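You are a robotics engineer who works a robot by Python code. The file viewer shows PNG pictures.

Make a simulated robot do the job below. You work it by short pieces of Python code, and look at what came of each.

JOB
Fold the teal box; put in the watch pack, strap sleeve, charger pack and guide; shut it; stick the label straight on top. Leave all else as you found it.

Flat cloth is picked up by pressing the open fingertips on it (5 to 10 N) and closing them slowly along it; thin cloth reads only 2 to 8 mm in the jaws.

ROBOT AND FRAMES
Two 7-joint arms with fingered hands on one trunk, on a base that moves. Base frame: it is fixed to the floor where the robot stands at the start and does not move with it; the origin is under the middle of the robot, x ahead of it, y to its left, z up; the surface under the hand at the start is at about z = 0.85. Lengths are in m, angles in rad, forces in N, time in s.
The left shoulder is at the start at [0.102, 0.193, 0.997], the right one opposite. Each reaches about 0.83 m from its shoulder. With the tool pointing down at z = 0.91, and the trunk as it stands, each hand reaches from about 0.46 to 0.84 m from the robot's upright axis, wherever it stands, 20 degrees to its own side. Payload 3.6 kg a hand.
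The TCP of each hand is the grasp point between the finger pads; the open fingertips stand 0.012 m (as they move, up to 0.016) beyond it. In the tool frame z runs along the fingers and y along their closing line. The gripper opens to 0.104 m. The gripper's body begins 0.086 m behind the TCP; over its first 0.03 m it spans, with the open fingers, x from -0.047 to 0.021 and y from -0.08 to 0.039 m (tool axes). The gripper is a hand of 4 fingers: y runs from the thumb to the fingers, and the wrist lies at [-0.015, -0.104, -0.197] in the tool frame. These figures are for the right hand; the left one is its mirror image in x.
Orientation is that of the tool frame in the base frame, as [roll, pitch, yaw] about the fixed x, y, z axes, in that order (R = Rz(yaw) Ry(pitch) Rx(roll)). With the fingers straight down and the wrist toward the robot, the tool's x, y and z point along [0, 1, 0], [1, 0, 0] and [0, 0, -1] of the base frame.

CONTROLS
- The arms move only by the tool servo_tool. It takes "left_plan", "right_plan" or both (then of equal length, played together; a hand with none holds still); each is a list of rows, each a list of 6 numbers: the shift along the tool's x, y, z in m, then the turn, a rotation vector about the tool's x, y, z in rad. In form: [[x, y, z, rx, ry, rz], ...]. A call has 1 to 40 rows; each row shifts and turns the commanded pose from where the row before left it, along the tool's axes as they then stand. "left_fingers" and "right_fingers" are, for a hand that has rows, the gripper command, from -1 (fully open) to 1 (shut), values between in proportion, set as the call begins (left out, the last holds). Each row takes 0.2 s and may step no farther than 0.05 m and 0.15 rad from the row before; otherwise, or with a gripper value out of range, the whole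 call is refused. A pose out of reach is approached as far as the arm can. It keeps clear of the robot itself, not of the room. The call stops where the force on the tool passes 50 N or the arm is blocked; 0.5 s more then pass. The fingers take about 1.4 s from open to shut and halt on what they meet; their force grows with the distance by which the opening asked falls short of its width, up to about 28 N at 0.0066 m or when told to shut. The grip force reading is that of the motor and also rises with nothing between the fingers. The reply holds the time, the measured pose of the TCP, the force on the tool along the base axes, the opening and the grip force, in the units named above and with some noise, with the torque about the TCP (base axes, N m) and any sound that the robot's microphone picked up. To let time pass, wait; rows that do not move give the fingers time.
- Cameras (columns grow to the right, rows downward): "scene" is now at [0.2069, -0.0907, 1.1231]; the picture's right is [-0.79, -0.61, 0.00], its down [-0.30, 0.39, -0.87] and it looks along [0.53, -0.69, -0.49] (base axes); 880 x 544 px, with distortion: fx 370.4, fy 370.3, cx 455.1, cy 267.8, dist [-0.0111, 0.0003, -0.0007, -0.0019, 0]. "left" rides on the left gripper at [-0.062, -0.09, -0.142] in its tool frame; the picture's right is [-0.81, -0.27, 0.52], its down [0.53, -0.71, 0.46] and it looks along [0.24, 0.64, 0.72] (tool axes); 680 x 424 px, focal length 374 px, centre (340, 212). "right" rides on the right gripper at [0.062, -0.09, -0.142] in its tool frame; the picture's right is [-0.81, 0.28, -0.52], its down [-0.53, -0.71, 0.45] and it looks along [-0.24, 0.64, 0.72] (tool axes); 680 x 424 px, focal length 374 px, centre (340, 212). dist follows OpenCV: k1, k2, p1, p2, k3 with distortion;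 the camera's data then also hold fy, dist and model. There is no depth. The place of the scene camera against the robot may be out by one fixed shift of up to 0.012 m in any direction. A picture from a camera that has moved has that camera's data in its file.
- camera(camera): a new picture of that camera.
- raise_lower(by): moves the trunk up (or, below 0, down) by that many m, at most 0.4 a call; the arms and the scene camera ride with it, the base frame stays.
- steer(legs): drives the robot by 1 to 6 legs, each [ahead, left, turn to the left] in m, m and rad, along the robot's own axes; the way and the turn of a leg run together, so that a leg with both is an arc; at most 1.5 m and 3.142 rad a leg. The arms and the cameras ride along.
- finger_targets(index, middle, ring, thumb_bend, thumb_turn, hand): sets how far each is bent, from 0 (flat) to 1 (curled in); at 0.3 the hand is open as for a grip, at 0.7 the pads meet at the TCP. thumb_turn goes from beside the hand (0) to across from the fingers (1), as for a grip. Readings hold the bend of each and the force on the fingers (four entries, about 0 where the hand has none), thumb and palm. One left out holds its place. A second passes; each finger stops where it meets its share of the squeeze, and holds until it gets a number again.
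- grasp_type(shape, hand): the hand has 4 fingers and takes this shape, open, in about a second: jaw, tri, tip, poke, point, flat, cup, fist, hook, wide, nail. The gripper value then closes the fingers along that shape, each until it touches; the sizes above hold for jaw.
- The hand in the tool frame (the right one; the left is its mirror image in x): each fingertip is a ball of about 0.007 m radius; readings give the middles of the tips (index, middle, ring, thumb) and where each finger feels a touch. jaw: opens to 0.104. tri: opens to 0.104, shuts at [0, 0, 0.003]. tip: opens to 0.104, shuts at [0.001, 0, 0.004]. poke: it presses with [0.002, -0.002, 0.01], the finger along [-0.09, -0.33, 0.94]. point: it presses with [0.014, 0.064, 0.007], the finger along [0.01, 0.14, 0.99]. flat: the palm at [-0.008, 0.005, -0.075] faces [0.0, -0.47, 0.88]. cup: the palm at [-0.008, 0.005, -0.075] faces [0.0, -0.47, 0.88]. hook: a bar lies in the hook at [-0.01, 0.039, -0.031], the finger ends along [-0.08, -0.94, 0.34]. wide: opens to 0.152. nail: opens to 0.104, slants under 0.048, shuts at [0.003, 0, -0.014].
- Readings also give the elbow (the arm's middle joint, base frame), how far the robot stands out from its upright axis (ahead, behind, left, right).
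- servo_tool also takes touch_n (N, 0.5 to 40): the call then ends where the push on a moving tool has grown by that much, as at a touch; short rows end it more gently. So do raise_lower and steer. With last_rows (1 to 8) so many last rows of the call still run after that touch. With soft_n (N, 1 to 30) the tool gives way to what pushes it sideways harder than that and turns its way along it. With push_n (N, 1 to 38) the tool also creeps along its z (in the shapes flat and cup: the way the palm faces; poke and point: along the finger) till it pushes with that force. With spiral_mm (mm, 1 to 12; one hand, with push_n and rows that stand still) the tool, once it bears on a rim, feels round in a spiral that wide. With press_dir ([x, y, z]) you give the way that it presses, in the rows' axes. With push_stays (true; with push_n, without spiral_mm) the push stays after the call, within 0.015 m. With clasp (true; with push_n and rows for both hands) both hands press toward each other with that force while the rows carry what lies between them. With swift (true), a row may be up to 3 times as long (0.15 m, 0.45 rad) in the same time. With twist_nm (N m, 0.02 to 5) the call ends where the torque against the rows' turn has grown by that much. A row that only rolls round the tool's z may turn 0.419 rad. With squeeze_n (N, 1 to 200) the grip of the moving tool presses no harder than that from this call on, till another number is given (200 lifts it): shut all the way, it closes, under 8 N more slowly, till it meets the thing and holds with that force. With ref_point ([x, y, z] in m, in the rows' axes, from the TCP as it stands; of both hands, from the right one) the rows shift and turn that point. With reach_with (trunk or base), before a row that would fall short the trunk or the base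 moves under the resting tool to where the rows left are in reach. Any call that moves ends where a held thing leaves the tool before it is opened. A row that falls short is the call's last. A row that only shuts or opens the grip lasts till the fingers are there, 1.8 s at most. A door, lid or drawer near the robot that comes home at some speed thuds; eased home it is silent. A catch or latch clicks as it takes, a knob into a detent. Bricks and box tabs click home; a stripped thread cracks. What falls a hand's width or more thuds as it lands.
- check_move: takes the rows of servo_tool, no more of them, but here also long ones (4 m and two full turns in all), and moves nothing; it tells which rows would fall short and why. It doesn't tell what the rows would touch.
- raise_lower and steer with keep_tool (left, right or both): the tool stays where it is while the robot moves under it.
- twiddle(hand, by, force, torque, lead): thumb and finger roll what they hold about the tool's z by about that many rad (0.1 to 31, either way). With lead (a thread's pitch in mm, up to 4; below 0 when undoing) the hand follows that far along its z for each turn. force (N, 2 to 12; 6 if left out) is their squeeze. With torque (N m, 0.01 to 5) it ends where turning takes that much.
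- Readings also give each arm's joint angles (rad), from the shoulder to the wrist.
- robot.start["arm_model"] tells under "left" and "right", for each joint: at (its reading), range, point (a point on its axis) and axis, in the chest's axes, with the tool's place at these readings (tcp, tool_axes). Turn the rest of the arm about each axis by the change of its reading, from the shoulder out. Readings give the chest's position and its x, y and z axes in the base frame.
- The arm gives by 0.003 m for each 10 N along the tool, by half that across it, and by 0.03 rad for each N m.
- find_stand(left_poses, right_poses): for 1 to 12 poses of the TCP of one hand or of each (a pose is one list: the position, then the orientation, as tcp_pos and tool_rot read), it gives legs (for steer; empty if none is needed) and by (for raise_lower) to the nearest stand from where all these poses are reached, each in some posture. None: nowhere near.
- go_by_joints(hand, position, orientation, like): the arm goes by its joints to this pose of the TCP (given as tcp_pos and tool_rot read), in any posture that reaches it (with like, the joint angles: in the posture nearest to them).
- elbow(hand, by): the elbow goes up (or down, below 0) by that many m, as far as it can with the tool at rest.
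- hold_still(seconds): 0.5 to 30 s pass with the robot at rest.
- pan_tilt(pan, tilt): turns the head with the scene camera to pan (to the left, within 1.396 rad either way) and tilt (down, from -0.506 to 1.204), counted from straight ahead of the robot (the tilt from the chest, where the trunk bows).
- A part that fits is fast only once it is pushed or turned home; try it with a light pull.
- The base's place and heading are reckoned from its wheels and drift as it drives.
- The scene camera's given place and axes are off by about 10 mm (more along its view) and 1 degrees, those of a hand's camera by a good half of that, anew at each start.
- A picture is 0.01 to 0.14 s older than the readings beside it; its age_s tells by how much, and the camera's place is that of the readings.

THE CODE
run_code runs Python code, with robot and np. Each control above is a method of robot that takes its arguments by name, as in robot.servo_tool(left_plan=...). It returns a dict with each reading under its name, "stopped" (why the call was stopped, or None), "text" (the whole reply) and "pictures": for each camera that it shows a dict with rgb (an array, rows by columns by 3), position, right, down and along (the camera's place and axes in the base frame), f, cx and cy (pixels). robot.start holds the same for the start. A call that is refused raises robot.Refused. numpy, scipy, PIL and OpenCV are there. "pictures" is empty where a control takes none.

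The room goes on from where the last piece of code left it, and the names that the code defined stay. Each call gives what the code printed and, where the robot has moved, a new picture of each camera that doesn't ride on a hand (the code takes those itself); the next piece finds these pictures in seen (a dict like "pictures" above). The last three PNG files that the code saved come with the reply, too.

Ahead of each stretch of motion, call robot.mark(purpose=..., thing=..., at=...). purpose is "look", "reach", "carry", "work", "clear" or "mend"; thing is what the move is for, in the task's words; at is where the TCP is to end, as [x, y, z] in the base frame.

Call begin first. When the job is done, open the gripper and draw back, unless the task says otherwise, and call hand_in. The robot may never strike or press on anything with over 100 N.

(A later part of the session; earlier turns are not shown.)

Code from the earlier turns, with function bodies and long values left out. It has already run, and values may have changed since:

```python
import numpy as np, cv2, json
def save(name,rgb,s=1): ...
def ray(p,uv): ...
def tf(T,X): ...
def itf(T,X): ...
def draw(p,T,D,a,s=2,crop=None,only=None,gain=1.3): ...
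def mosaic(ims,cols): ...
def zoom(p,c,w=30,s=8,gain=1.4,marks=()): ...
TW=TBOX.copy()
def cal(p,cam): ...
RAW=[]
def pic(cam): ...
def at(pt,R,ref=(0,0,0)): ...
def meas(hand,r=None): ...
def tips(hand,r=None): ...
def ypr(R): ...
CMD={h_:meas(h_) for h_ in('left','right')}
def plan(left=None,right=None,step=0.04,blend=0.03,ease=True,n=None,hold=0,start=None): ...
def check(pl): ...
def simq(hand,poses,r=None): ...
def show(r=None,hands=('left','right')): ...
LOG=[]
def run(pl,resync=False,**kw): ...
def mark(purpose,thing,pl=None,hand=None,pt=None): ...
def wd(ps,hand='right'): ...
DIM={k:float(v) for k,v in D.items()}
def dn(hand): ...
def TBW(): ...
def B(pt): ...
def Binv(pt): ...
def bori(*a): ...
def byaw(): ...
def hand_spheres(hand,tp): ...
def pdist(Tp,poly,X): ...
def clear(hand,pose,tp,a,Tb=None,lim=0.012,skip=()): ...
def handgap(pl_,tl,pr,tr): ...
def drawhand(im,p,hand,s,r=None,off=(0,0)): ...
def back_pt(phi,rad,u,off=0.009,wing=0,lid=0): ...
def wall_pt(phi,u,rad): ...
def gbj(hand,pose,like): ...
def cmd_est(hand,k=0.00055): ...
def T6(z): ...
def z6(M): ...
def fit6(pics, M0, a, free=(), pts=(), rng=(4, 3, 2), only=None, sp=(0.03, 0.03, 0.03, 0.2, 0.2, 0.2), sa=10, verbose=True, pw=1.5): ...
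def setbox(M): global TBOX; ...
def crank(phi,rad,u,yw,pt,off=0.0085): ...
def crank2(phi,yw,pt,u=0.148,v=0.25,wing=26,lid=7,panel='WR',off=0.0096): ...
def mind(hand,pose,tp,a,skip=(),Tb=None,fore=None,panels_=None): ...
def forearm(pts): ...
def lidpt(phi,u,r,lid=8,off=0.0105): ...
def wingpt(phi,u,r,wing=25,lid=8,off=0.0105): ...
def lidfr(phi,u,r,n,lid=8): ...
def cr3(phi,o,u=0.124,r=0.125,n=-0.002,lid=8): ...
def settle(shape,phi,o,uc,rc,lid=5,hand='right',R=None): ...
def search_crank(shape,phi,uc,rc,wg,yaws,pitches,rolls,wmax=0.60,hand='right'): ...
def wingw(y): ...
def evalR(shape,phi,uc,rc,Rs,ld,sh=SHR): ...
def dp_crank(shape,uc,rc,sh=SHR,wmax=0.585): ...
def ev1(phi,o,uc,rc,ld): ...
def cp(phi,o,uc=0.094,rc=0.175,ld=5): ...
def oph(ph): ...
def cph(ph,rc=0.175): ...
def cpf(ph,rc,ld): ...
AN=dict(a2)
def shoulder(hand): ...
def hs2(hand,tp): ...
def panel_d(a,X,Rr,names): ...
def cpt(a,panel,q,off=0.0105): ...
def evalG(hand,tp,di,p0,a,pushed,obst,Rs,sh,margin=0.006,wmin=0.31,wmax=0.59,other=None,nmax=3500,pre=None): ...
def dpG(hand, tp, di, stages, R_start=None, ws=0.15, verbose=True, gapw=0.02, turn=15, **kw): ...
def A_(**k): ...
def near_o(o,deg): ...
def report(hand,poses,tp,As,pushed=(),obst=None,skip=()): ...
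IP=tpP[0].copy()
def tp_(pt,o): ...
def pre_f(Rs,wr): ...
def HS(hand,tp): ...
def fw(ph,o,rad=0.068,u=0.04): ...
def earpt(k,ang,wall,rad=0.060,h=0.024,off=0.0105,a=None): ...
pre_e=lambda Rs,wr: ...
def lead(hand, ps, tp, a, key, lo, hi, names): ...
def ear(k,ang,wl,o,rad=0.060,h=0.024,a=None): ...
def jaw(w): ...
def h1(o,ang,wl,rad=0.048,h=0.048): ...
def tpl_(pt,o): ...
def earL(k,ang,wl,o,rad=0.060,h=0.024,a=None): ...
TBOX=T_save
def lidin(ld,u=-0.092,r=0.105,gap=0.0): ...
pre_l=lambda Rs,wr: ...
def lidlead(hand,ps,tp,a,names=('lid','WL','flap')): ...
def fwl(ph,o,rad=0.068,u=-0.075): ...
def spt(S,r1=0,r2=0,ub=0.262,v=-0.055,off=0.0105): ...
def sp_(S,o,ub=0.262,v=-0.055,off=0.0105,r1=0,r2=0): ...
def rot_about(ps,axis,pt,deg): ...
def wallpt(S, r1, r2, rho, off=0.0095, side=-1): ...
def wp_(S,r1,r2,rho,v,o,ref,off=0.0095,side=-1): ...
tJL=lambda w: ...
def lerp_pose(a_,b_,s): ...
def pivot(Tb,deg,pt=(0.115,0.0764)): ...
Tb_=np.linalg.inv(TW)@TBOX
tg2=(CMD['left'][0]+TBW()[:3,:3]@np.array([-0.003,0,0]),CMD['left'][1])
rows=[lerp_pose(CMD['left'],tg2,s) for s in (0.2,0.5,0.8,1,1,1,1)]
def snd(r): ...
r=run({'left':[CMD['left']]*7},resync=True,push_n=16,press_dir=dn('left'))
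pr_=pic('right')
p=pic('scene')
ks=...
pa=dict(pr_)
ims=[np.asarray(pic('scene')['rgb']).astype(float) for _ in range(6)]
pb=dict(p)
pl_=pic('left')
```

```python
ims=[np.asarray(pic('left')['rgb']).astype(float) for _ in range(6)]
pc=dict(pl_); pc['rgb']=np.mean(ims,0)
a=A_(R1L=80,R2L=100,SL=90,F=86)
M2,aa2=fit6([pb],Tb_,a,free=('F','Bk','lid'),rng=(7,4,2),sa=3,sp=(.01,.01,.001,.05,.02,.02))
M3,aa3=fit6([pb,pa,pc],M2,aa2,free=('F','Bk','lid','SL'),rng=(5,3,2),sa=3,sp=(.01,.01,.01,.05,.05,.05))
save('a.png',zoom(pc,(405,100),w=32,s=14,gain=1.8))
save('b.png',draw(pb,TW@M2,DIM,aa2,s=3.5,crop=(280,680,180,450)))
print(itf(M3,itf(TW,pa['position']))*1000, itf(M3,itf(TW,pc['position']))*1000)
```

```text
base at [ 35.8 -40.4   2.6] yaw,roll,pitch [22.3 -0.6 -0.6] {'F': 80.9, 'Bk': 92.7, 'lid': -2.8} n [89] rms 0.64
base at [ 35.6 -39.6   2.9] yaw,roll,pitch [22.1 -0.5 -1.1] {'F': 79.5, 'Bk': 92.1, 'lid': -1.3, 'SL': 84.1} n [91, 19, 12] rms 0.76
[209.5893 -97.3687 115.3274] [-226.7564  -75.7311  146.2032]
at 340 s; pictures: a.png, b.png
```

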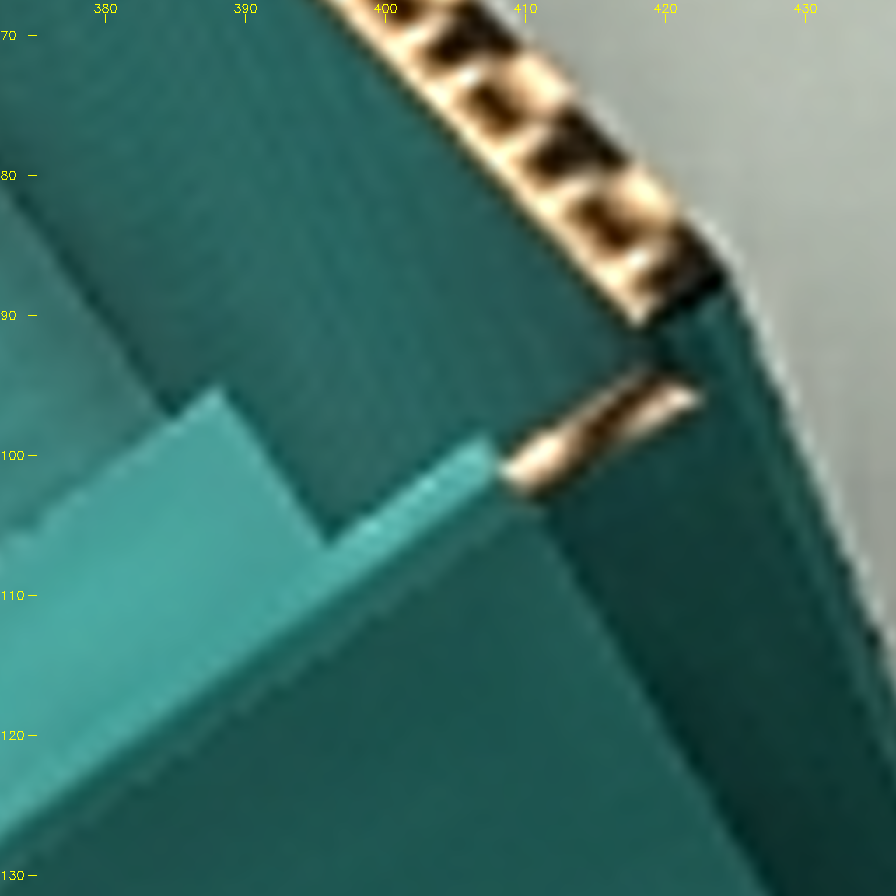

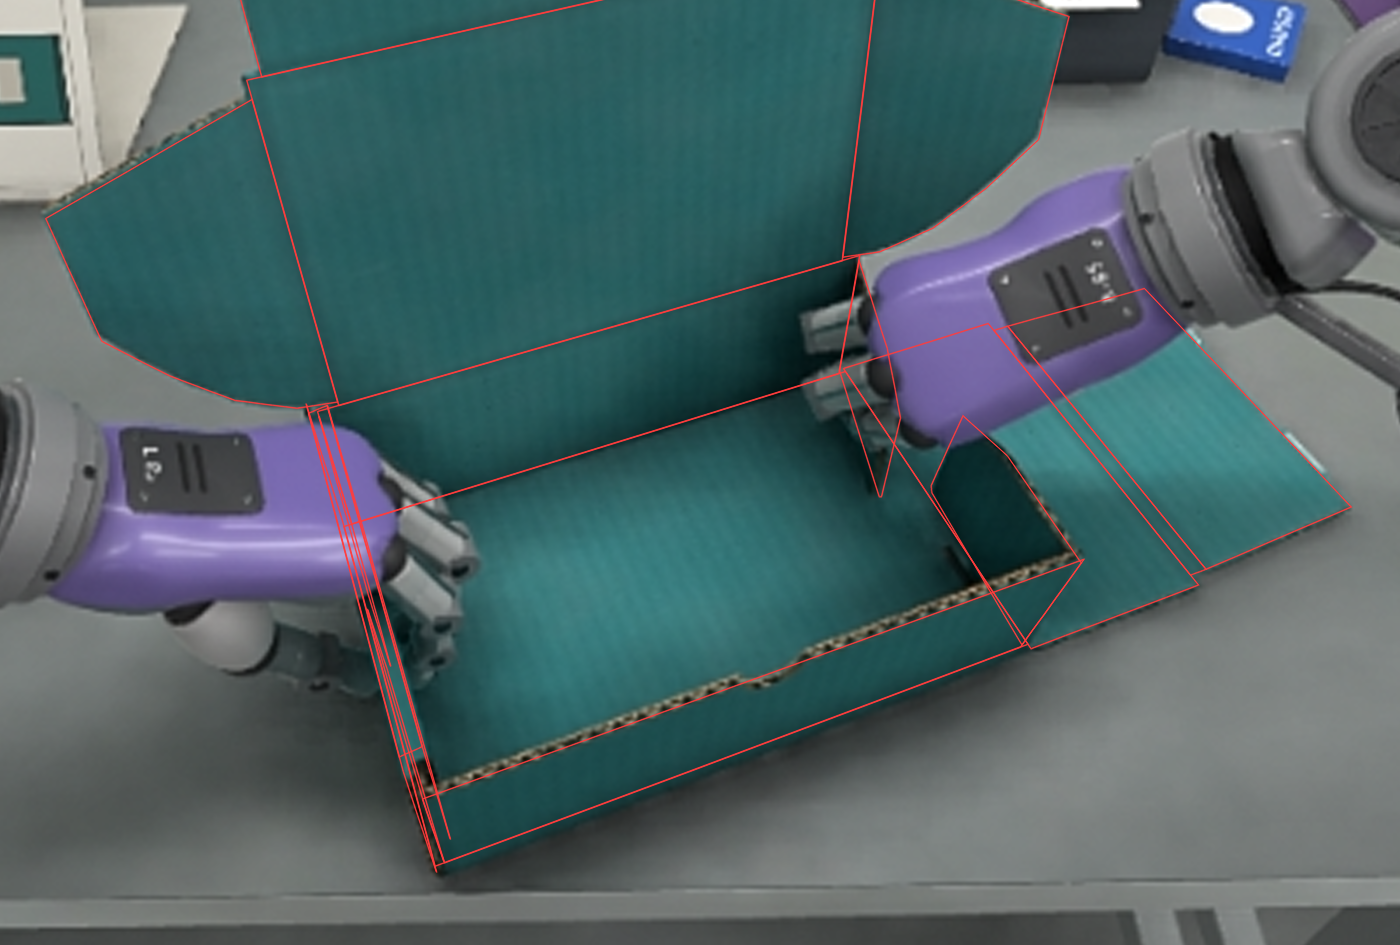

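```python
Mb=TW@M2
def rayb(p_,uv): return itf(Mb,p_['position']), ray(p_,uv)@Mb[:3,:3]
c_,D_=rayb(pc,[(396,106.6),(388.2,94.9),(407.2,98.4),(411,104),(483.5,230)])
print(c_*1000)
for d_ in D_: print(np.degrees(np.arctan2(-d_[2],d_[0])).round(2), [((c_+d_*(u_-c_[0])/d_[0])*1000).round(1) for u_ in (-0.1198,-0.1183,-0.1108)])
rr=[(i,x[2]['time_s']) for i,x in enumerate(RAW) if x[0]=='right'][-12:]; print(rr)
def rawp(i): q=cal(RAW[i][1],RAW[i][0]); return q
ids=[i for i,t in rr if t in (334.4,335.9,338.2)]
ims=[zoom(rawp(i),c,w=20,s=11,gain=2.2) for i,c in zip(ids,[(371,141),(371,135),(375,127)])]+[zoom(pa,(371,127),w=20,s=11,gain=2.2)]
ims+=[zoom(pa,(268,305),w=40,s=5,gain=2.2),zoom(pc,(328,85),w=20,s=11,gain=2.2)]
save('a.png',mosaic(ims,3))
```

```text
[-226.7201  -73.0363  147.2416]
31.95 [array([-119.8,  -75.2,   80.5]), array([-118.3,  -75.2,   79.6]), array([-110.8,  -75.4,   74.9])]
29.93 [array([-119.8,  -75.2,   85.7]), array([-118.3,  -75.2,   84.8]), array([-110.8,  -75.4,   80.5])]
31.95 [array([-119.8,  -79.5,   80.6]), array([-118.3,  -79.6,   79.6]), array([-110.8,  -80. ,   74.9])]
32.92 [array([-119.8,  -79.6,   78. ]), array([-118.3,  -79.6,   77. ]), array([-110.8,  -80.1,   72.2])]
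53.91 [array([-119.8,  -77.6,    0.6]), array([-118.3,  -77.7,   -1.5]), array([-110.8,  -78. ,  -11.8])]
[(160, 329.8), (163, 332.5), (166, 334.4), (167, 335.9), (168, 338.2), (170, 339.7), (172, 339.7), (173, 339.7), (174, 339.7), (175, 339.7), (176, 339.7), (177, 339.7)]
at 340 s; pictures: a.png
```

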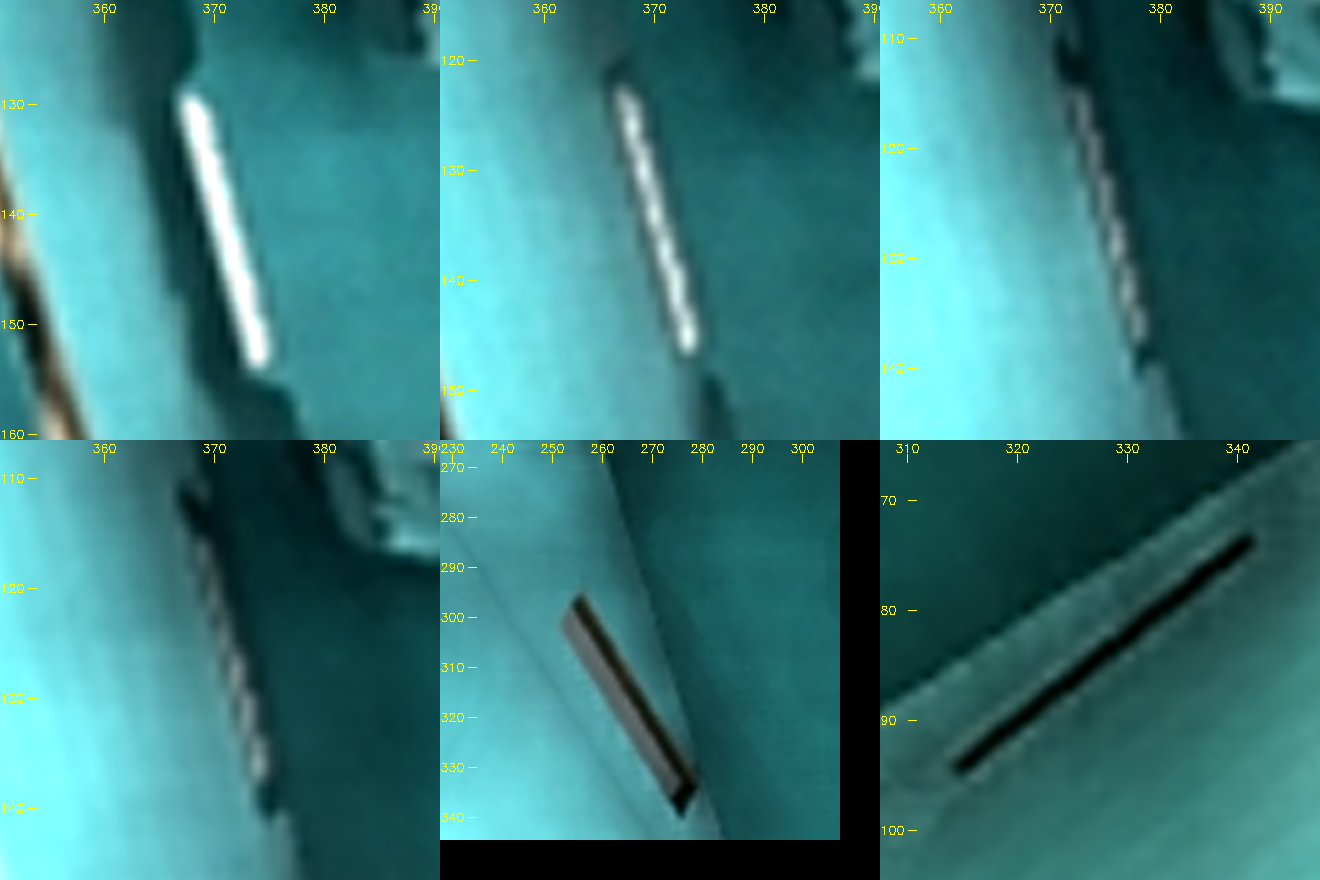

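```python
setbox(M2); Tb_=np.linalg.inv(TW)@TBOX
AN.update(F=85,Bk=91.5,lid=-3,SL=90,R1L=88,R2L=92,FL=90,BL=90)
c0=CMD['left']; pc_=c0[0]+c0[1]@np.array([0,0.009,0])
t1=rot_about(c0,TBW()[:3,1],pc_,-6); t1=(t1[0]+TBW()[:3,:3]@np.array([-0.0045,-0.002,0]),t1[1])
print(ypr(TBW()[:3,:3].T@t1[1]))
rows=[lerp_pose(c0,t1,s) for s in (0.3,0.65,1,1,1,1,1,1,1,1)]
mark('work','teal box: press left ridge down',pt=t1[0]-[0,0,0.005])
r=run({'left':rows},resync=True,push_n=24,press_dir=dn('left'),squeeze_n=8); show(r); print(snd(r))
print(Binv(tips('left'))*1000, r['left_grip_force'])
pr_=pic('right'); pl_=pic('left')
save('c.png',mosaic([zoom(pr_,(348,42),w=24,s=12,gain=2.4),zoom(pr_,(370,128),w=24,s=12,gain=2.4)],2))
save('b.png',np.clip(cv2.resize(np.asarray(pl_['rgb']),None,fx=1.8,fy=1.8,interpolation=cv2.INTER_CUBIC)*1.6,0,255))
```

```text
[-90.2  14.6   0.2]
t 341.9 stopped: None {'left_mean force': [-1.97, -1.59, 21.96], 'left_touch': [[-0.0098, 0.0265, -0.0582], None, [0.0276, 0.0139, -0.0013], [-0.0002, 0.0033, 0.0023]], 'right_mean force': [-2.24, -3.28, 3.55], 'right_touch': [[0.008, 0.0024, 0.0042], [-0.0076, -0.0016, 0.002], [-0.026, -0.0061, -0.0026], [-0.0007, -0.003, 0.0039]], "left joints allow a turn about the tool's z of": [3.142, -2.618], 'heard': 'click, click'}
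  left tcp [-77.2 -92.   17.7] cmd err [0. 0. 0.] ypr [-67.4  14.1   0.4] F [ 2.5  0.7 22.5] gap 0.0168 ff [16.5, 0.0, 0.8, 0.1, 8.8, 0.1] bend [0.6, 0.61, 0.61, 0.75, 1.0]
     tips [[-55.3, -88.9, 19.6], [-63.7, -73.8, 19.4], [-69.7, -59.4, 23.7], [-79.0, -92.2, 15.9]] elbow [-387. -372.  172.] q [ 0.81  0.85 -0.69  1.96  1.38 -0.9  -0.64]
  right tcp [118.   24.5  51.1] cmd err [2.6 1.5 0.9] ypr [120.6   0.3 -38. ] F [2.9 2.  2.7] gap 0.0001 ff [20.2, 4.7, 1.3, 0.0, 29.3, 0.0] bend [0.7, 0.71, 0.73, 0.68, 1.0]
     tips [[114.1, 19.3, 44.7], [111.9, 32.1, 55.0], [108.5, 42.2, 69.7], [123.9, 28.6, 49.3]] elbow [ 424. -257.  218.] q [ 1.22  0.82 -0.94  1.62  1.76 -0.99 -1.85]
['heard: click, click']
[[-102.779   -10.3508   19.6355]
 [-104.7316    6.8418   19.3891]
 [-104.8403   22.4115   23.7183]
 [-125.8921   -4.4399   15.9296]] 7.7
at 342 s; pictures: scene, c.png, b.png
```

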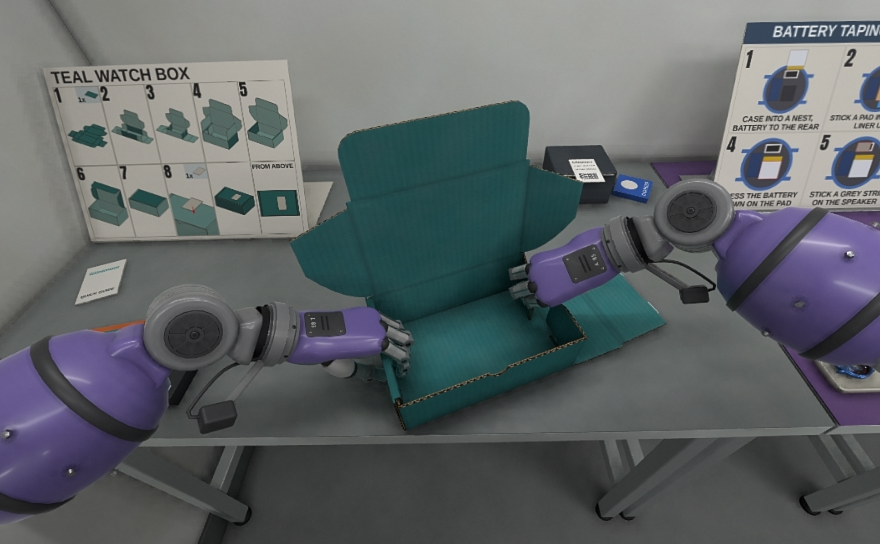

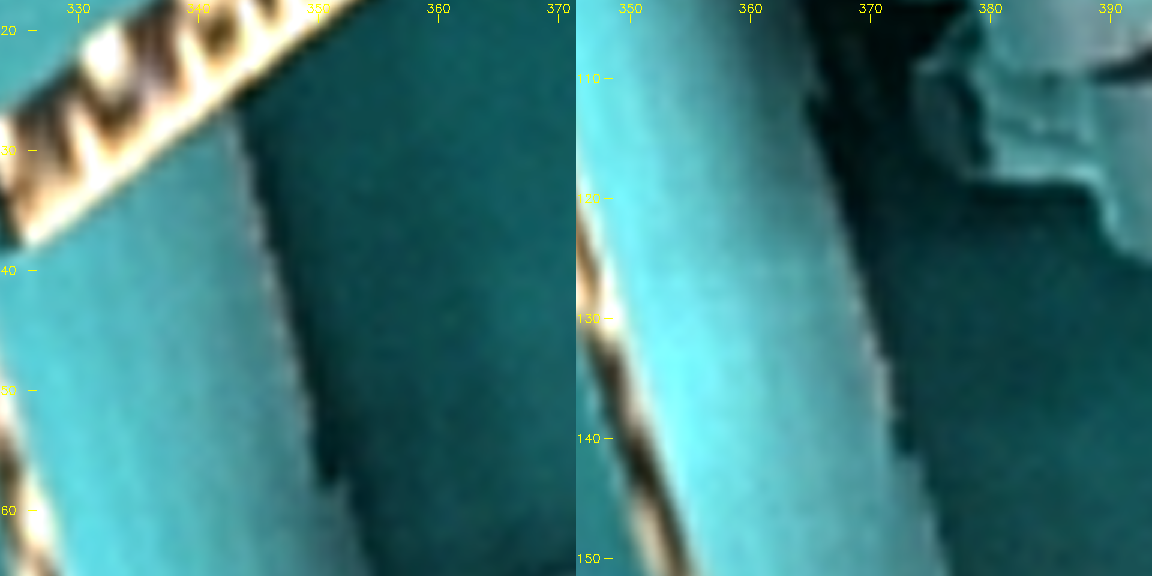

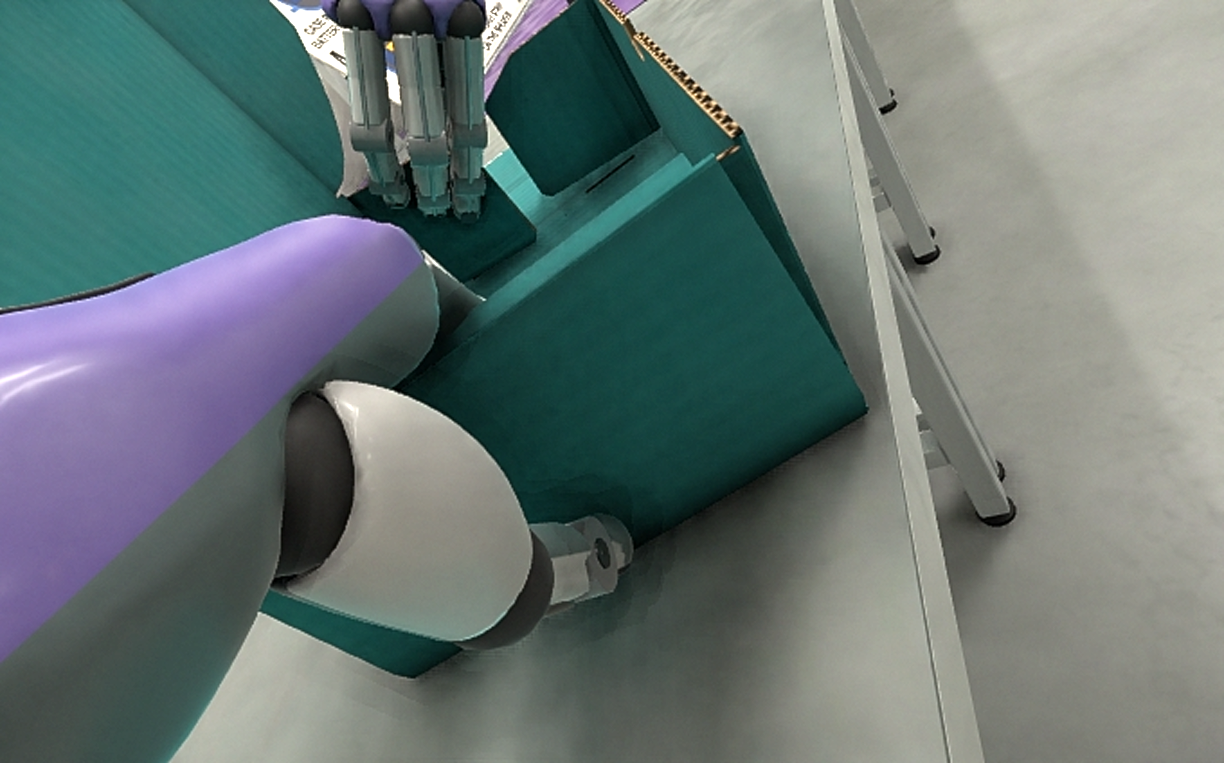

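```python
p=pic('scene')
M2,aa2=fit6([p],Tb_,AN,free=('F','Bk','lid','WR','FR'),rng=(6,3,2),sa=3,sp=(.01,.01,.001,.05,.005,.005))
save('a.png',draw(p,TW@M2,DIM,aa2,s=2.6,crop=(250,700,80,450)))
setbox(M2); Tb_=np.linalg.inv(TW)@TBOX
print([ (j['range']) for j in robot.start['arm_model']['left']['joints']] if 'joints' in robot.start['arm_model']['left'] else robot.start['arm_model']['left'])
gL=(Binv(meas('left')[0]),Tb_[:3,:3].T@meas('left')[1]); print(gL[0]*1000,ypr(gL[1]))
def boxpose(u,v,yaw): return T6([u,v,0.003,np.radians(yaw),0,0])
def withbox(M,f):
    global TBOX
    old=TBOX; TBOX=TW@M
    try: return f()
    finally: TBOX=old
print(TBW())
tJR=lambda w: jaw(w)
def rightseq():
    o=[tp_((0.268,-0.064,-0.014),(50,56,-8))]
    for S,r_,rho,v,oo in [(14,5,0.061,-0.057,(54,56,-7)),(30,8,0.059,-0.047,(62,55,-4)),(52,8.5,0.058,-0.033,(74,52,0)),(72,9,0.056,-0.025,(82,50,0)),(90,10,0.054,-0.015,(86,48,0))]:
        o.append(wp_(S,r_,r_,rho,v,oo,IP,0.0105,side=1))
    for th,rho,pt in [(45,0.05,43),(90,0.041,27),(130,0.05,16),(150,0.054,12)]:
        o.append(wp_(90,th/2,th/2,rho,-0.008,(88,pt,0),tJR(0.048)[0],0.0085,side=1))
    o.append(at(B((0.115,-0.003,0.018)),bori(90,14,0),(0,0.009,0)))
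    return o
for (u,v,yw) in [(0.02,-0.067,-8),(0.0,-0.085,-4),(0.04,-0.05,-12)]:
    M=boxpose(u,v,yw); print('box',u,v,yw)
    Lp=withbox(M,lambda:(B(gL[0]),TBW()[:3,:3]@gL[1]))
    q,e,pts=simq('left',[lerp_pose(meas('left'),Lp,s) for s in (0.33,0.66,1)])[-1]; print(' left',ypr(Lp[1]),np.round(q,2),round(e,3),wd([Lp],'left'),(pts[3]*1000).round())
    cn=tf(M,[0.279,-0.0705,0]); print(' overhang',(-0.1604+0.0455*cn[0]-cn[1])*1000)
    sq_=withbox(M,rightseq)
    for ps,(q,e,pts) in zip(sq_,simq('right',[lerp_pose(meas('right'),sq_[0],s) for s in (0.25,0.5,0.75)]+sq_)[3:]):
        print('   ',(ps[0]*1000).round(),ypr(ps[1]),np.round(q,1),round(e,3),wd([ps]),'elb',(pts[3]*1000).round(),'wr',(pts[5]*1000).round())
```

```text
base at [ 36.3 -40.5   3.2] yaw,roll,pitch [22.5 -1.2  0.1] {'F': 81.9, 'Bk': 92.3, 'lid': -2.8, 'WR': 21.5, 'FR': 91.0} n [95] rms 0.66
{'at': [2.03959, 1.12399, -0.80861, 1.87448, 1.24931, -1.64218, 0.60615], 'range': [[-1.15192, 2.96706], [-0.40143, 2.56563], [-2.56563, 2.56563], [0.03491, 2.51327], [-2.86234, 2.86234], [-2.00713, 2.00713], [-3.00197, 3.00197]], 'point': [[0.02, 0.1246, 0.0], [0.02, 0.1926, 0.0], [0.0561, 0.277, 0.0183], [0.1481, 0.4649, 0.0875], [0.1743, 0.4349, 0.1756], [0.2022, 0.3237, 0.3343], [0.2554, 0.3237, 0.3202]], 'axis': [[0.0, -1.0, 0.0], [-0.4519, 0.0, 0.8921], [-0.3855, -0.9018, -0.1953], [0.8823, -0.2984, -0.3639], [-0.1423, 0.5679, -0.8107], [-0.1468, -0.8221, -0.5501], [-0.9662, 0.0001, 0.2577]], 'slides': [False, False, False, False, False, False, False], 'tcp': [0.4061, 0.3086, 0.2434], 'tool_axes': [[0.0, 1.0, -0.0005], [0.7873, 0.0003, 0.6165], [0.6165, -0.0004, -0.7873]]}
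[-124.5971   -4.0577   17.7   ] [-90.   14.1   0.4]
[[ 0.9237 -0.3831  0.      0.0363]
 [ 0.3831  0.9237  0.     -0.0405]
 [ 0.      0.      1.      0.    ]
 [ 0.      0.      0.      1.    ]]
box 0.02 -0.067 -8
 left [-98.   14.1   0.4] [ 1.13  0.67 -0.78  1.43  1.78 -1.38 -1.35] 0.0 [0.491] [-347. -292.  185.]
 overhang 28.277719498174203
    [ 314. -181.  -63.] [42. 56. -8.] [-0.2  0.7  0.1  1.5  2.9 -1.  -2.5] 0.0 [0.484] elb [ 426. -553.  150.] wr [ 471. -338.  -38.]
    [ 308. -171.  -12.] [46. 56. -7.] [-0.3  0.8  0.2  1.6  2.9 -1.  -2.4] 0.0 [0.451] elb [ 449. -555.  174.] wr [ 476. -316.   13.]
    [ 289. -155.   30.] [54. 55. -4.] [-0.3  0.9  0.2  1.7  2.9 -1.  -2.2] 0.0 [0.431] elb [ 477. -529.  197.] wr [ 476. -275.   58.]
    [ 254. -132.   70.] [66. 52.  0.] [-0.1  1.1  0.   1.8  2.8 -0.9 -2. ] 0.0 [0.421] elb [ 505. -469.  225.] wr [ 461. -207.  109.]
    [ 211. -112.   91.] [74. 50.  0.] [ 0.3  1.1 -0.3  1.8  2.8 -0.9 -1.9] 0.0 [0.418] elb [ 505. -422.  226.] wr [ 425. -158.  138.]
    [169. -94.  94.] [78. 48.  0.] [ 0.5  1.1 -0.5  1.8  2.6 -0.9 -1.7] 0.0 [0.419] elb [ 491. -385.  210.] wr [ 383. -124.  149.]
    [130. -85. 109.] [80. 43. -0.] [ 0.8  1.1 -0.6  1.9  2.4 -0.8 -1.5] 0.0 [0.402] elb [ 486. -355.  216.] wr [ 340. -107.  182.]
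    [120. -84.  82.] [80. 27.  0.] [ 1.   1.1 -0.9  1.9  2.1 -0.7 -1.1] 0.0 [0.386] elb [ 486. -323.  242.] wr [ 303. -101.  211.]
    [117. -84.  52.] [80. 16.  0.] [ 1.2  1.1 -1.1  2.   1.8 -0.7 -0.8] 0.0 [0.385] elb [ 475. -300.  246.] wr [272. -96. 213.]
    [127. -85.  36.] [80. 12.  0.] [ 1.2  1.  -1.1  1.9  1.7 -0.8 -0.8] 0.0 [0.387] elb [ 474. -297.  246.] wr [270. -95. 207.]
    [142. -87.  16.] [82. 14.  0.] [ 1.1  1.1 -1.1  1.9  1.8 -0.8 -1. ] 0.0 [0.403] elb [ 477. -307.  241.] wr [292. -93. 182.]
box 0.0 -0.085 -4
 left [-94.   14.1   0.4] [ 1.02  0.79 -0.73  1.59  1.8  -1.31 -1.29] 0.0 [0.463] [-376. -327.  186.]
 overhang 26.8301372252992
    [ 301. -178.  -63.] [46. 56. -8.] [-0.2  0.7  0.   1.5  2.9 -1.1 -2.5] 0.0 [0.486] elb [ 434. -540.  151.] wr [ 469. -324.  -38.]
    [ 294. -168.  -12.] [50. 56. -7.] [-0.2  0.8  0.1  1.6  2.9 -1.  -2.4] 0.0 [0.453] elb [ 456. -541.  176.] wr [ 472. -302.   13.]
    [ 275. -154.   30.] [58. 55. -4.] [-0.2  0.9  0.1  1.7  2.9 -1.  -2.2] 0.0 [0.433] elb [ 482. -513.  198.] wr [ 469. -260.   59.]
    [ 238. -133.   70.] [70. 52.  0.] [ 0.   1.1 -0.1  1.8  2.8 -1.  -2. ] 0.0 [0.423] elb [ 505. -455.  223.] wr [ 449. -194.  109.]
    [ 193. -117.   91.] [78. 50.  0.] [ 0.4  1.1 -0.3  1.8  2.7 -0.9 -1.8] 0.0 [0.418] elb [ 500. -410.  219.] wr [ 410. -148.  138.]
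    [ 150. -101.   94.] [82. 48.  0.] [ 0.6  1.  -0.5  1.8  2.6 -0.9 -1.7] 0.0 [0.419] elb [ 484. -375.  203.] wr [ 366. -116.  149.]
    [111. -96. 109.] [84. 43.  0.] [ 0.8  1.  -0.7  1.9  2.4 -0.8 -1.5] 0.0 [0.401] elb [ 478. -346.  209.] wr [ 323. -103.  182.]
    [101. -95.  82.] [84. 27.  0.] [ 1.1  1.1 -0.9  2.   2.  -0.7 -1.1] 0.0 [0.384] elb [ 477. -314.  234.] wr [284. -99. 211.]
    [ 98. -95.  52.] [84. 16.  0.] [ 1.2  1.  -1.1  2.   1.8 -0.8 -0.8] 0.0 [0.383] elb [ 467. -291.  239.] wr [254. -96. 213.]
    [108. -96.  36.] [84. 12.  0.] [ 1.2  1.  -1.1  2.   1.7 -0.8 -0.8] 0.0 [0.385] elb [ 465. -288.  239.] wr [252. -96. 207.]
    [123. -97.  16.] [86. 14.  0.] [ 1.1  1.  -1.1  1.9  1.8 -0.8 -1. ] 0.0 [0.401] elb [ 469. -299.  234.] wr [273. -92. 182.]
box 0.04 -0.05 -12
 left [-102.    14.1    0.4] [ 1.23  0.55 -0.82  1.25  1.77 -1.45 -1.43] 0.0 [0.52] [-316. -259.  190.]
 overhang 30.136933581182802
    [ 326. -184.  -63.] [38. 56. -8.] [-0.2  0.6  0.1  1.5  2.9 -1.  -2.5] 0.0 [0.481] elb [ 417. -566.  148.] wr [ 471. -351.  -38.]
    [ 320. -173.  -12.] [42. 56. -7.] [-0.3  0.7  0.2  1.7  2.9 -1.  -2.4] 0.0 [0.448] elb [ 440. -569.  173.] wr [ 478. -330.   13.]
    [ 302. -157.   30.] [50. 55. -4.] [-0.3  0.9  0.2  1.8  2.9 -0.9 -2.2] 0.0 [0.428] elb [ 470. -544.  195.] wr [ 480. -289.   58.]
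    [ 269. -131.   70.] [62. 52.  0.] [-0.1  1.1  0.1  1.8  2.9 -0.9 -2. ] 0.0 [0.419] elb [ 503. -484.  225.] wr [ 470. -221.  109.]
    [ 227. -109.   91.] [70. 50.  0.] [ 0.2  1.2 -0.2  1.8  2.8 -0.9 -1.9] 0.0 [0.416] elb [ 508. -434.  230.] wr [ 437. -169.  138.]
    [186. -87.  94.] [74. 48.  0.] [ 0.5  1.1 -0.4  1.8  2.7 -0.8 -1.7] 0.0 [0.419] elb [ 497. -395.  217.] wr [ 398. -132.  149.]
    [149. -76. 109.] [76. 43.  0.] [ 0.7  1.1 -0.6  1.9  2.5 -0.7 -1.5] 0.0 [0.402] elb [ 493. -364.  224.] wr [ 357. -112.  182.]
    [139. -74.  82.] [76. 27.  0.] [ 1.   1.1 -0.9  1.9  2.1 -0.7 -1.1] 0.0 [0.387] elb [ 493. -332.  250.] wr [ 320. -104.  211.]
    [136. -74.  52.] [76. 16.  0.] [ 1.2  1.1 -1.1  1.9  1.8 -0.7 -0.8] 0.0 [0.387] elb [ 483. -308.  253.] wr [290. -96. 213.]
    [145. -75.  36.] [76. 12.  0.] [ 1.2  1.1 -1.1  1.9  1.7 -0.7 -0.8] 0.0 [0.389] elb [ 482. -305.  253.] wr [288. -96. 207.]
    [160. -79.  16.] [78. 14.  0.] [ 1.1  1.1 -1.1  1.9  1.8 -0.7 -1. ] 0.0 [0.405] elb [ 485. -315.  248.] wr [309. -95. 182.]
at 342 s; pictures: a.png
```

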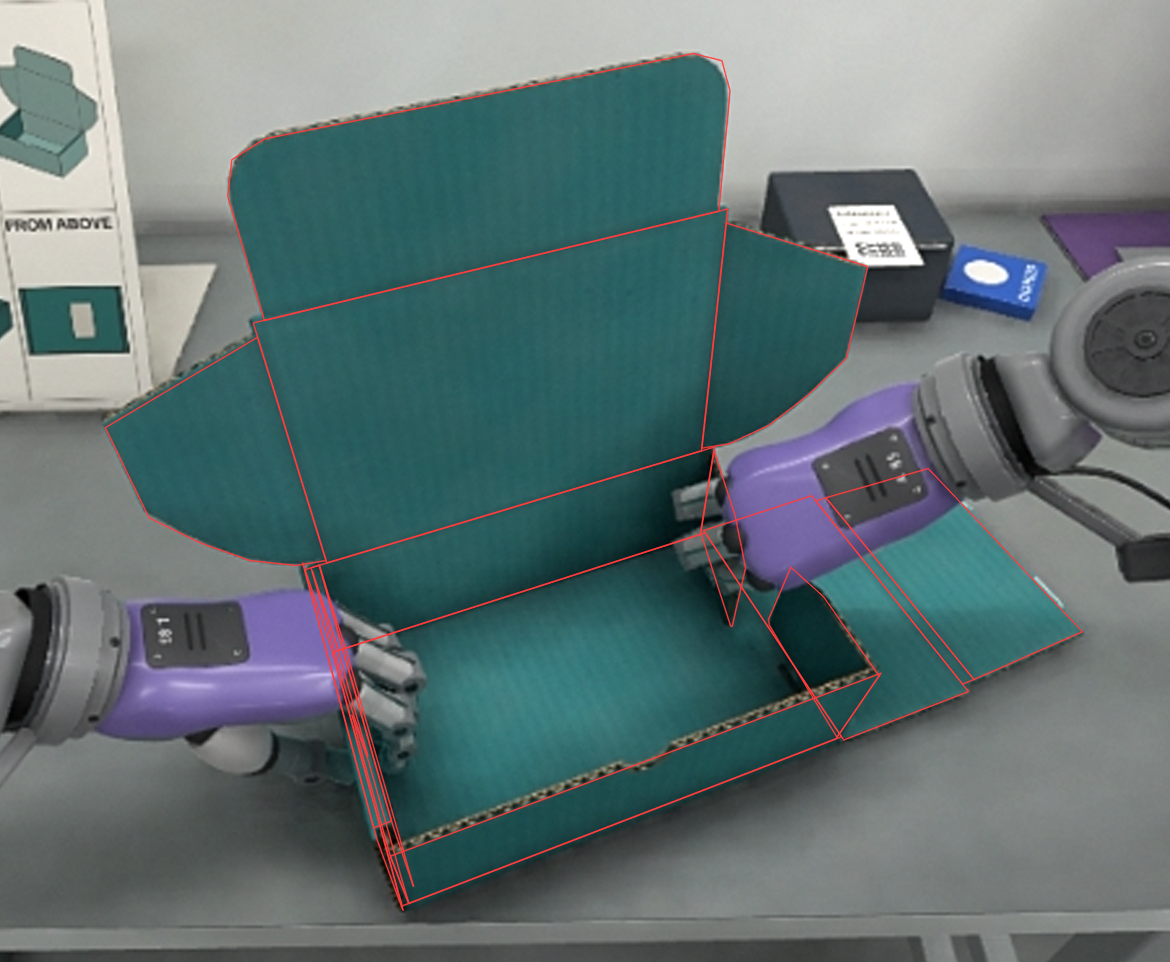

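```python
AN.update(F=85,Bk=91,lid=-2.8,WR=21.5,FR=91,BR=103)
tO=jaw(0.104); print(tO*1000)
mR=meas('right'); print(Binv(mR[0])*1000, ypr(TBW()[:3,:3].T@mR[1]), (Binv(tips('right'))*1000).round())
TH=tO[3]
wA=[at(B(Binv(mR[0])+[0,-0.004,0.012]),bori(99,0,-38)),
    at(B(Binv(mR[0])+[0,-0.018,0.060]),bori(103,0,-40)),
    at(B((0.157,0.030,0.168)),bori(108,0,-45),TH),
    at(B((0.160,0.046,0.178)),bori(109,0,-46),TH),
    at(B((0.161,0.077,0.180)),bori(110,0,-46),TH)]
obs=('F','FR','Bk','BR','lid','SR','base','flap')
for ps,w,a in zip(wA,(0.03,0.07,0.104,0.104,0.104),(A_(BR=90),A_(BR=88),A_(BR=88),A_(BR=88),A_(BR=88,WR=-10))):
    report('right',[ps],jaw(w),[a],pushed=('WR',),obst=obs)
    print('      ',(Binv(jaw(w)@ps[1].T+ps[0])*1000).round().tolist())
pl=plan(right=wA,step=0.025,blend=0.012); check(pl)
# crank with open jaw, ring finger as the lifter
Mn=boxpose(0.02,-0.067,-8)
def crankR():
    RG=tO[2]; o=[at(B((0.269,-0.064,-0.015)),bori(44,56,-6),RG)]; As=[A_(WR=-3,BR=88)]
    for S,r_,rho,v,oo in [(5,2,0.065,-0.058,(46,56,-6)),(14,5,0.064,-0.048,(52,56,-5)),(30,8,0.062,-0.030,(64,55,-3)),(52,8.5,0.058,-0.008,(76,52,0)),(72,9,0.056,0.008,(84,50,0)),(90,10,0.054,0.018,(88,48,0))]:
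        o.append(wp_(S,r_,r_,rho,v,oo,RG,0.0105,side=1)); As.append(A_(WR=-3,BR=90,SR=S,R1R=r_,R2R=r_))
    for ps,a in zip(o,As):
        report('right',[ps],tO,[a],pushed=('R2R',),obst=('F','FR','Bk','SR','WR','lid'))
        X=tO@ps[1].T+ps[0]; print('      ',(Binv(X)*1000).round().tolist(),'edge',((-0.1604+0.0455*X[:,0]-X[:,1])*1000).round())
    return o
oR=withbox(Mn,crankR)
```

```text
[[  6.  59.   4.]
 [-11.  59.   4.]
 [-27.  60.   0.]
 [  0. -60.   3.]]
[100.3569  28.7594  51.1   ] [ 98.1   0.3 -38. ] [[ 95.  25.  45.]
 [ 98.  38.  55.]
 [ 98.  49.  70.]
 [107.  30.  49.]]
   [79. 19. 56.] [121.5  -0.  -38. ] (np.float64(38.9), 'ring_tip:WR') (np.float64(-2.7), 'thumb_tip:BR') [ 1.2  0.8 -0.9  1.6  1.8 -1.  -1.8] 0.0 [0.451]
       [[79.0, 19.0, 56.0], [77.0, 32.0, 67.0], [74.0, 42.0, 80.0], [123.0, 30.0, 61.0]]
   [ 60.  -1. 104.] [125.5   0.  -40. ] (np.float64(30.3), 'thumb_tip:WR') (np.float64(34.1), 'thumb_tip:BR') [ 1.3  0.9 -0.9  1.7  1.8 -1.1 -1.8] 0.0 [0.434]
       [[60.0, -1.0, 104.0], [57.0, 12.0, 115.0], [54.0, 21.0, 128.0], [142.0, 22.0, 109.0]]
   [ 45. -10. 163.] [130.5   0.  -45. ] (np.float64(18.5), 'thumb_tip:WR') (np.float64(61.8), 'thumb_tip:lid') [ 1.3  0.9 -0.8  1.7  1.9 -1.2 -1.9] 0.0 [0.43]
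       [[45.0, -10.0, 163.0], [41.0, 1.0, 175.0], [38.0, 9.0, 189.0], [157.0, 30.0, 168.0]]
   [ 49.   4. 173.] [131.5   0.  -46. ] (np.float64(2.8), 'thumb_tip:WR') (np.float64(48.6), 'ring_tip:lid') [ 1.4  0.9 -0.8  1.7  2.  -1.2 -1.9] 0.0 [0.445]
       [[49.0, 4.0, 173.0], [45.0, 15.0, 185.0], [41.0, 23.0, 200.0], [160.0, 46.0, 178.0]]
   [ 50.  33. 175.] [132.5   0.  -46. ] (np.float64(3.0), 'thumb_tip:WR') (np.float64(19.8), 'ring_tip:lid') [ 1.4  0.8 -0.8  1.5  1.9 -1.3 -2. ] 0.0 [0.474]
       [[50.0, 33.0, 175.0], [46.0, 44.0, 187.0], [43.0, 52.0, 202.0], [161.0, 77.0, 180.0]]
right 9 every row is in reach | right fingertips at the last pose, as now bent (base frame): [[0.378, -0.452, 1.025], [0.385, -0.461, 1.037], [0.39, -0.468, 1.053], [0.373, -0.464, 1.03]]
   [244. -85. -21.] [36. 56. -6.] (np.float64(-1.7), 'ring_tip:R2R') (np.float64(45.3), 'index_tip:SR') [-0.3  0.5  0.1  1.6  2.9 -0.9 -2.6] 0.0 [0.456]
       [[244.0, -85.0, -21.0], [256.0, -73.0, -20.0], [269.0, -64.0, -15.0], [302.0, -122.0, -118.0]] edge [36. 26. 20. 83.]
   [244. -79.   2.] [38. 56. -6.] (np.float64(-6.3), 'ring_tip:R2R') (np.float64(41.1), 'index_tip:SR') [-0.4  0.6  0.1  1.7  2.9 -0.9 -2.5] 0.0 [0.44]
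       [[244.0, -79.0, 2.0], [256.0, -67.0, 4.0], [269.0, -58.0, 9.0], [304.0, -115.0, -94.0]] edge [31. 21. 14. 76.]
   [241. -72.  33.] [44. 56. -5.] (np.float64(-4.7), 'middle_tip:R2R') (np.float64(31.6), 'ring_tip:table') [-0.4  0.7  0.2  1.8  2.9 -0.9 -2.4] 0.0 [0.428]
       [[241.0, -72.0, 33.0], [252.0, -59.0, 35.0], [263.0, -48.0, 39.0], [303.0, -102.0, -64.0]] edge [23. 12.  3. 64.]
   [225. -58.  77.] [56. 55. -3.] (np.float64(-7.5), 'index_tip:R2R') (np.float64(45.8), 'index_tip:SR') [-0.3  0.9  0.2  1.8  2.9 -0.9 -2.2] 0.0 [0.419]
       [[225.0, -58.0, 77.0], [233.0, -43.0, 78.0], [242.0, -30.0, 82.0], [292.0, -79.0, -19.0]] edge [  6.  -7. -18.  39.]
   [190. -39. 116.] [68. 52.  0.] (np.float64(-7.5), 'index_tip:R2R') (np.float64(15.6), 'thumb_tip:table') [-0.1  1.1 -0.   1.8  2.9 -0.9 -2. ] 0.0 [0.413]
       [[190.0, -39.0, 116.0], [194.0, -23.0, 116.0], [200.0, -8.0, 119.0], [263.0, -51.0, 23.0]] edge [-19. -34. -48.   7.]
   [148. -25. 135.] [76. 50.  0.] (np.float64(-5.9), 'index_tip:R2R') (np.float64(37.3), 'thumb_tip:table') [ 0.4  1.2 -0.4  1.8  2.9 -0.9 -1.9] 0.0 [0.417]
       [[148.0, -25.0, 135.0], [150.0, -8.0, 135.0], [154.0, 8.0, 139.0], [226.0, -27.0, 45.0]] edge [-41. -57. -72. -25.]
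   [105. -15. 137.] [80. 48.  0.] (np.float64(-5.0), 'index_tip:R2R') (np.float64(42.0), 'thumb_tip:table') [ 0.6  1.1 -0.6  1.8  2.7 -0.9 -1.8] 0.0 [0.419]
       [[105.0, -15.0, 137.0], [106.0, 2.0, 137.0], [108.0, 18.0, 141.0], [185.0, -12.0, 50.0]] edge [-58. -75. -90. -47.]
at 342 s; pictures: scene
```

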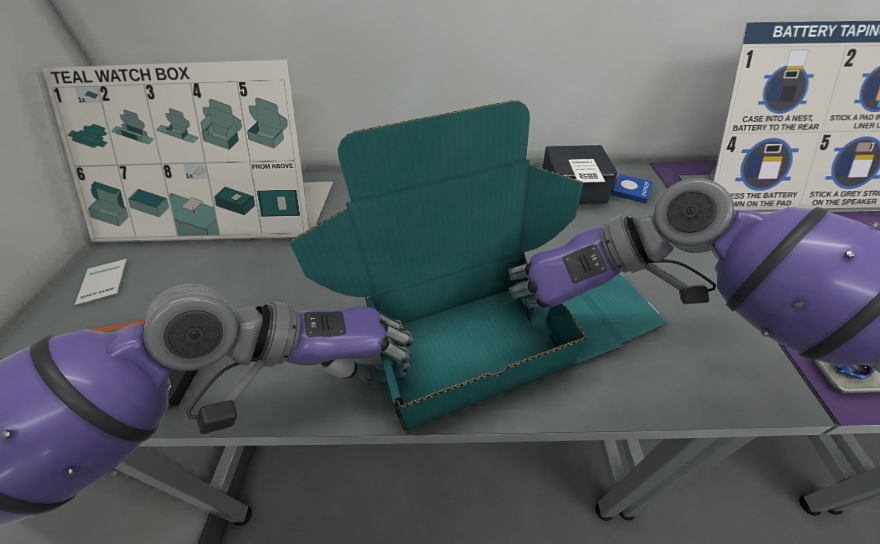

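```python
CMD['right']=cmd_est('right'); cl=cmd_est('left'); CMD['left']=cl
pl=plan(right=wA,step=0.022,blend=0.012)
pl['right']=[CMD['right']]+pl['right']; n=len(pl['right']); print(n)
mL=meas('left'); tl=(mL[0]-[0,0,0.0015],mL[1])
pl['left']=[lerp_pose(cl,tl,min(1,(i+1)/3)) for i in range(n)]
mark('work','teal box: lay right wing flat',pl,'right')
r=run(pl,right_fingers=-1,left_fingers=1,squeeze_n=200); show(r); print(snd(r))
p=pic('scene'); pr_=pic('right'); pl_=pic('left')
print((Binv(tips('right'))*1000).round(),(Binv(tips('left'))*1000).round())
M2,aa2=fit6([p],Tb_,A_(WR=0,lid=-8,Bk=89,BR=89),free=('F','Bk','lid','WR','FR','BR'),rng=(8,5,3,2),sa=8,sp=(.01,.01,.001,.05,.01,.01))
save('a.png',draw(p,TW@M2,DIM,aa2,s=2.6,crop=(250,700,80,450)))
save('b.png',draw(pr_,TW@M2,DIM,aa2,s=1.6))
```

```text
11
t 345.1 stopped: None {'left_touch': [[-0.006, 0.015, 0.002], [0.0112, 0.0143, 0.0022], [0.026, 0.0115, -0.0009], [-0.0013, 0.0052, 0.0014]], "left joints allow a turn about the tool's z of": [3.142, -2.443], "right joints allow a turn about the tool's z of": [1.222, -1.92]}
  left tcp [-77.6 -93.7  16.5] cmd err [-0.3 -1.8  0.3] ypr [-67.9  14.    0.2] F [0.8 1.  1.9] gap 0.0155 ff [15.7, 4.1, 2.9, 0.1, 21.0, 0.0] bend [0.62, 0.62, 0.62, 0.74, 1.0]
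     tips [[-56.9, -92.8, 18.6], [-64.5, -75.8, 18.4], [-70.7, -62.6, 20.8], [-76.7, -94.1, 16.4]] elbow [-390. -373.  173.] q [ 0.81  0.86 -0.69  1.97  1.38 -0.9  -0.63]
  right tcp [112.   51.5 183.8] cmd err [-0.8  1.3  1.7] ypr [132.5   0.4 -45.7] F [-0.1  0.5 -0.4] gap 0.0957 ff [0.0, 0.1, 0.1, 0.0, 0.0, 0.0] bend [0.31, 0.3, 0.3, 0.34, 0.97]
     tips [[71.1, 11.2, 177.2], [61.4, 18.6, 189.5], [54.5, 25.8, 203.9], [155.0, 93.1, 182.2]] elbow [ 413. -219.  259.] q [ 1.44  0.76 -0.82  1.52  1.94 -1.28 -2.  ]
[]
[[ 52.  34. 177.]
 [ 46.  45. 189.]
 [ 42.  54. 204.]
 [161.  78. 182.]] [[-106.  -13.   19.]
 [-107.    6.   18.]
 [-107.   21.   21.]
 [-125.   -6.   16.]]
base at [ 33.6 -33.5  10.5] yaw,roll,pitch [26.6 -5.2  0.3] {'F': 82.1, 'Bk': 91.9, 'lid': -4.1, 'WR': 0.0, 'FR': 91.0, 'BR': 86.9} n [96] rms 1.24
at 346 s; pictures: scene, a.png, b.png
```

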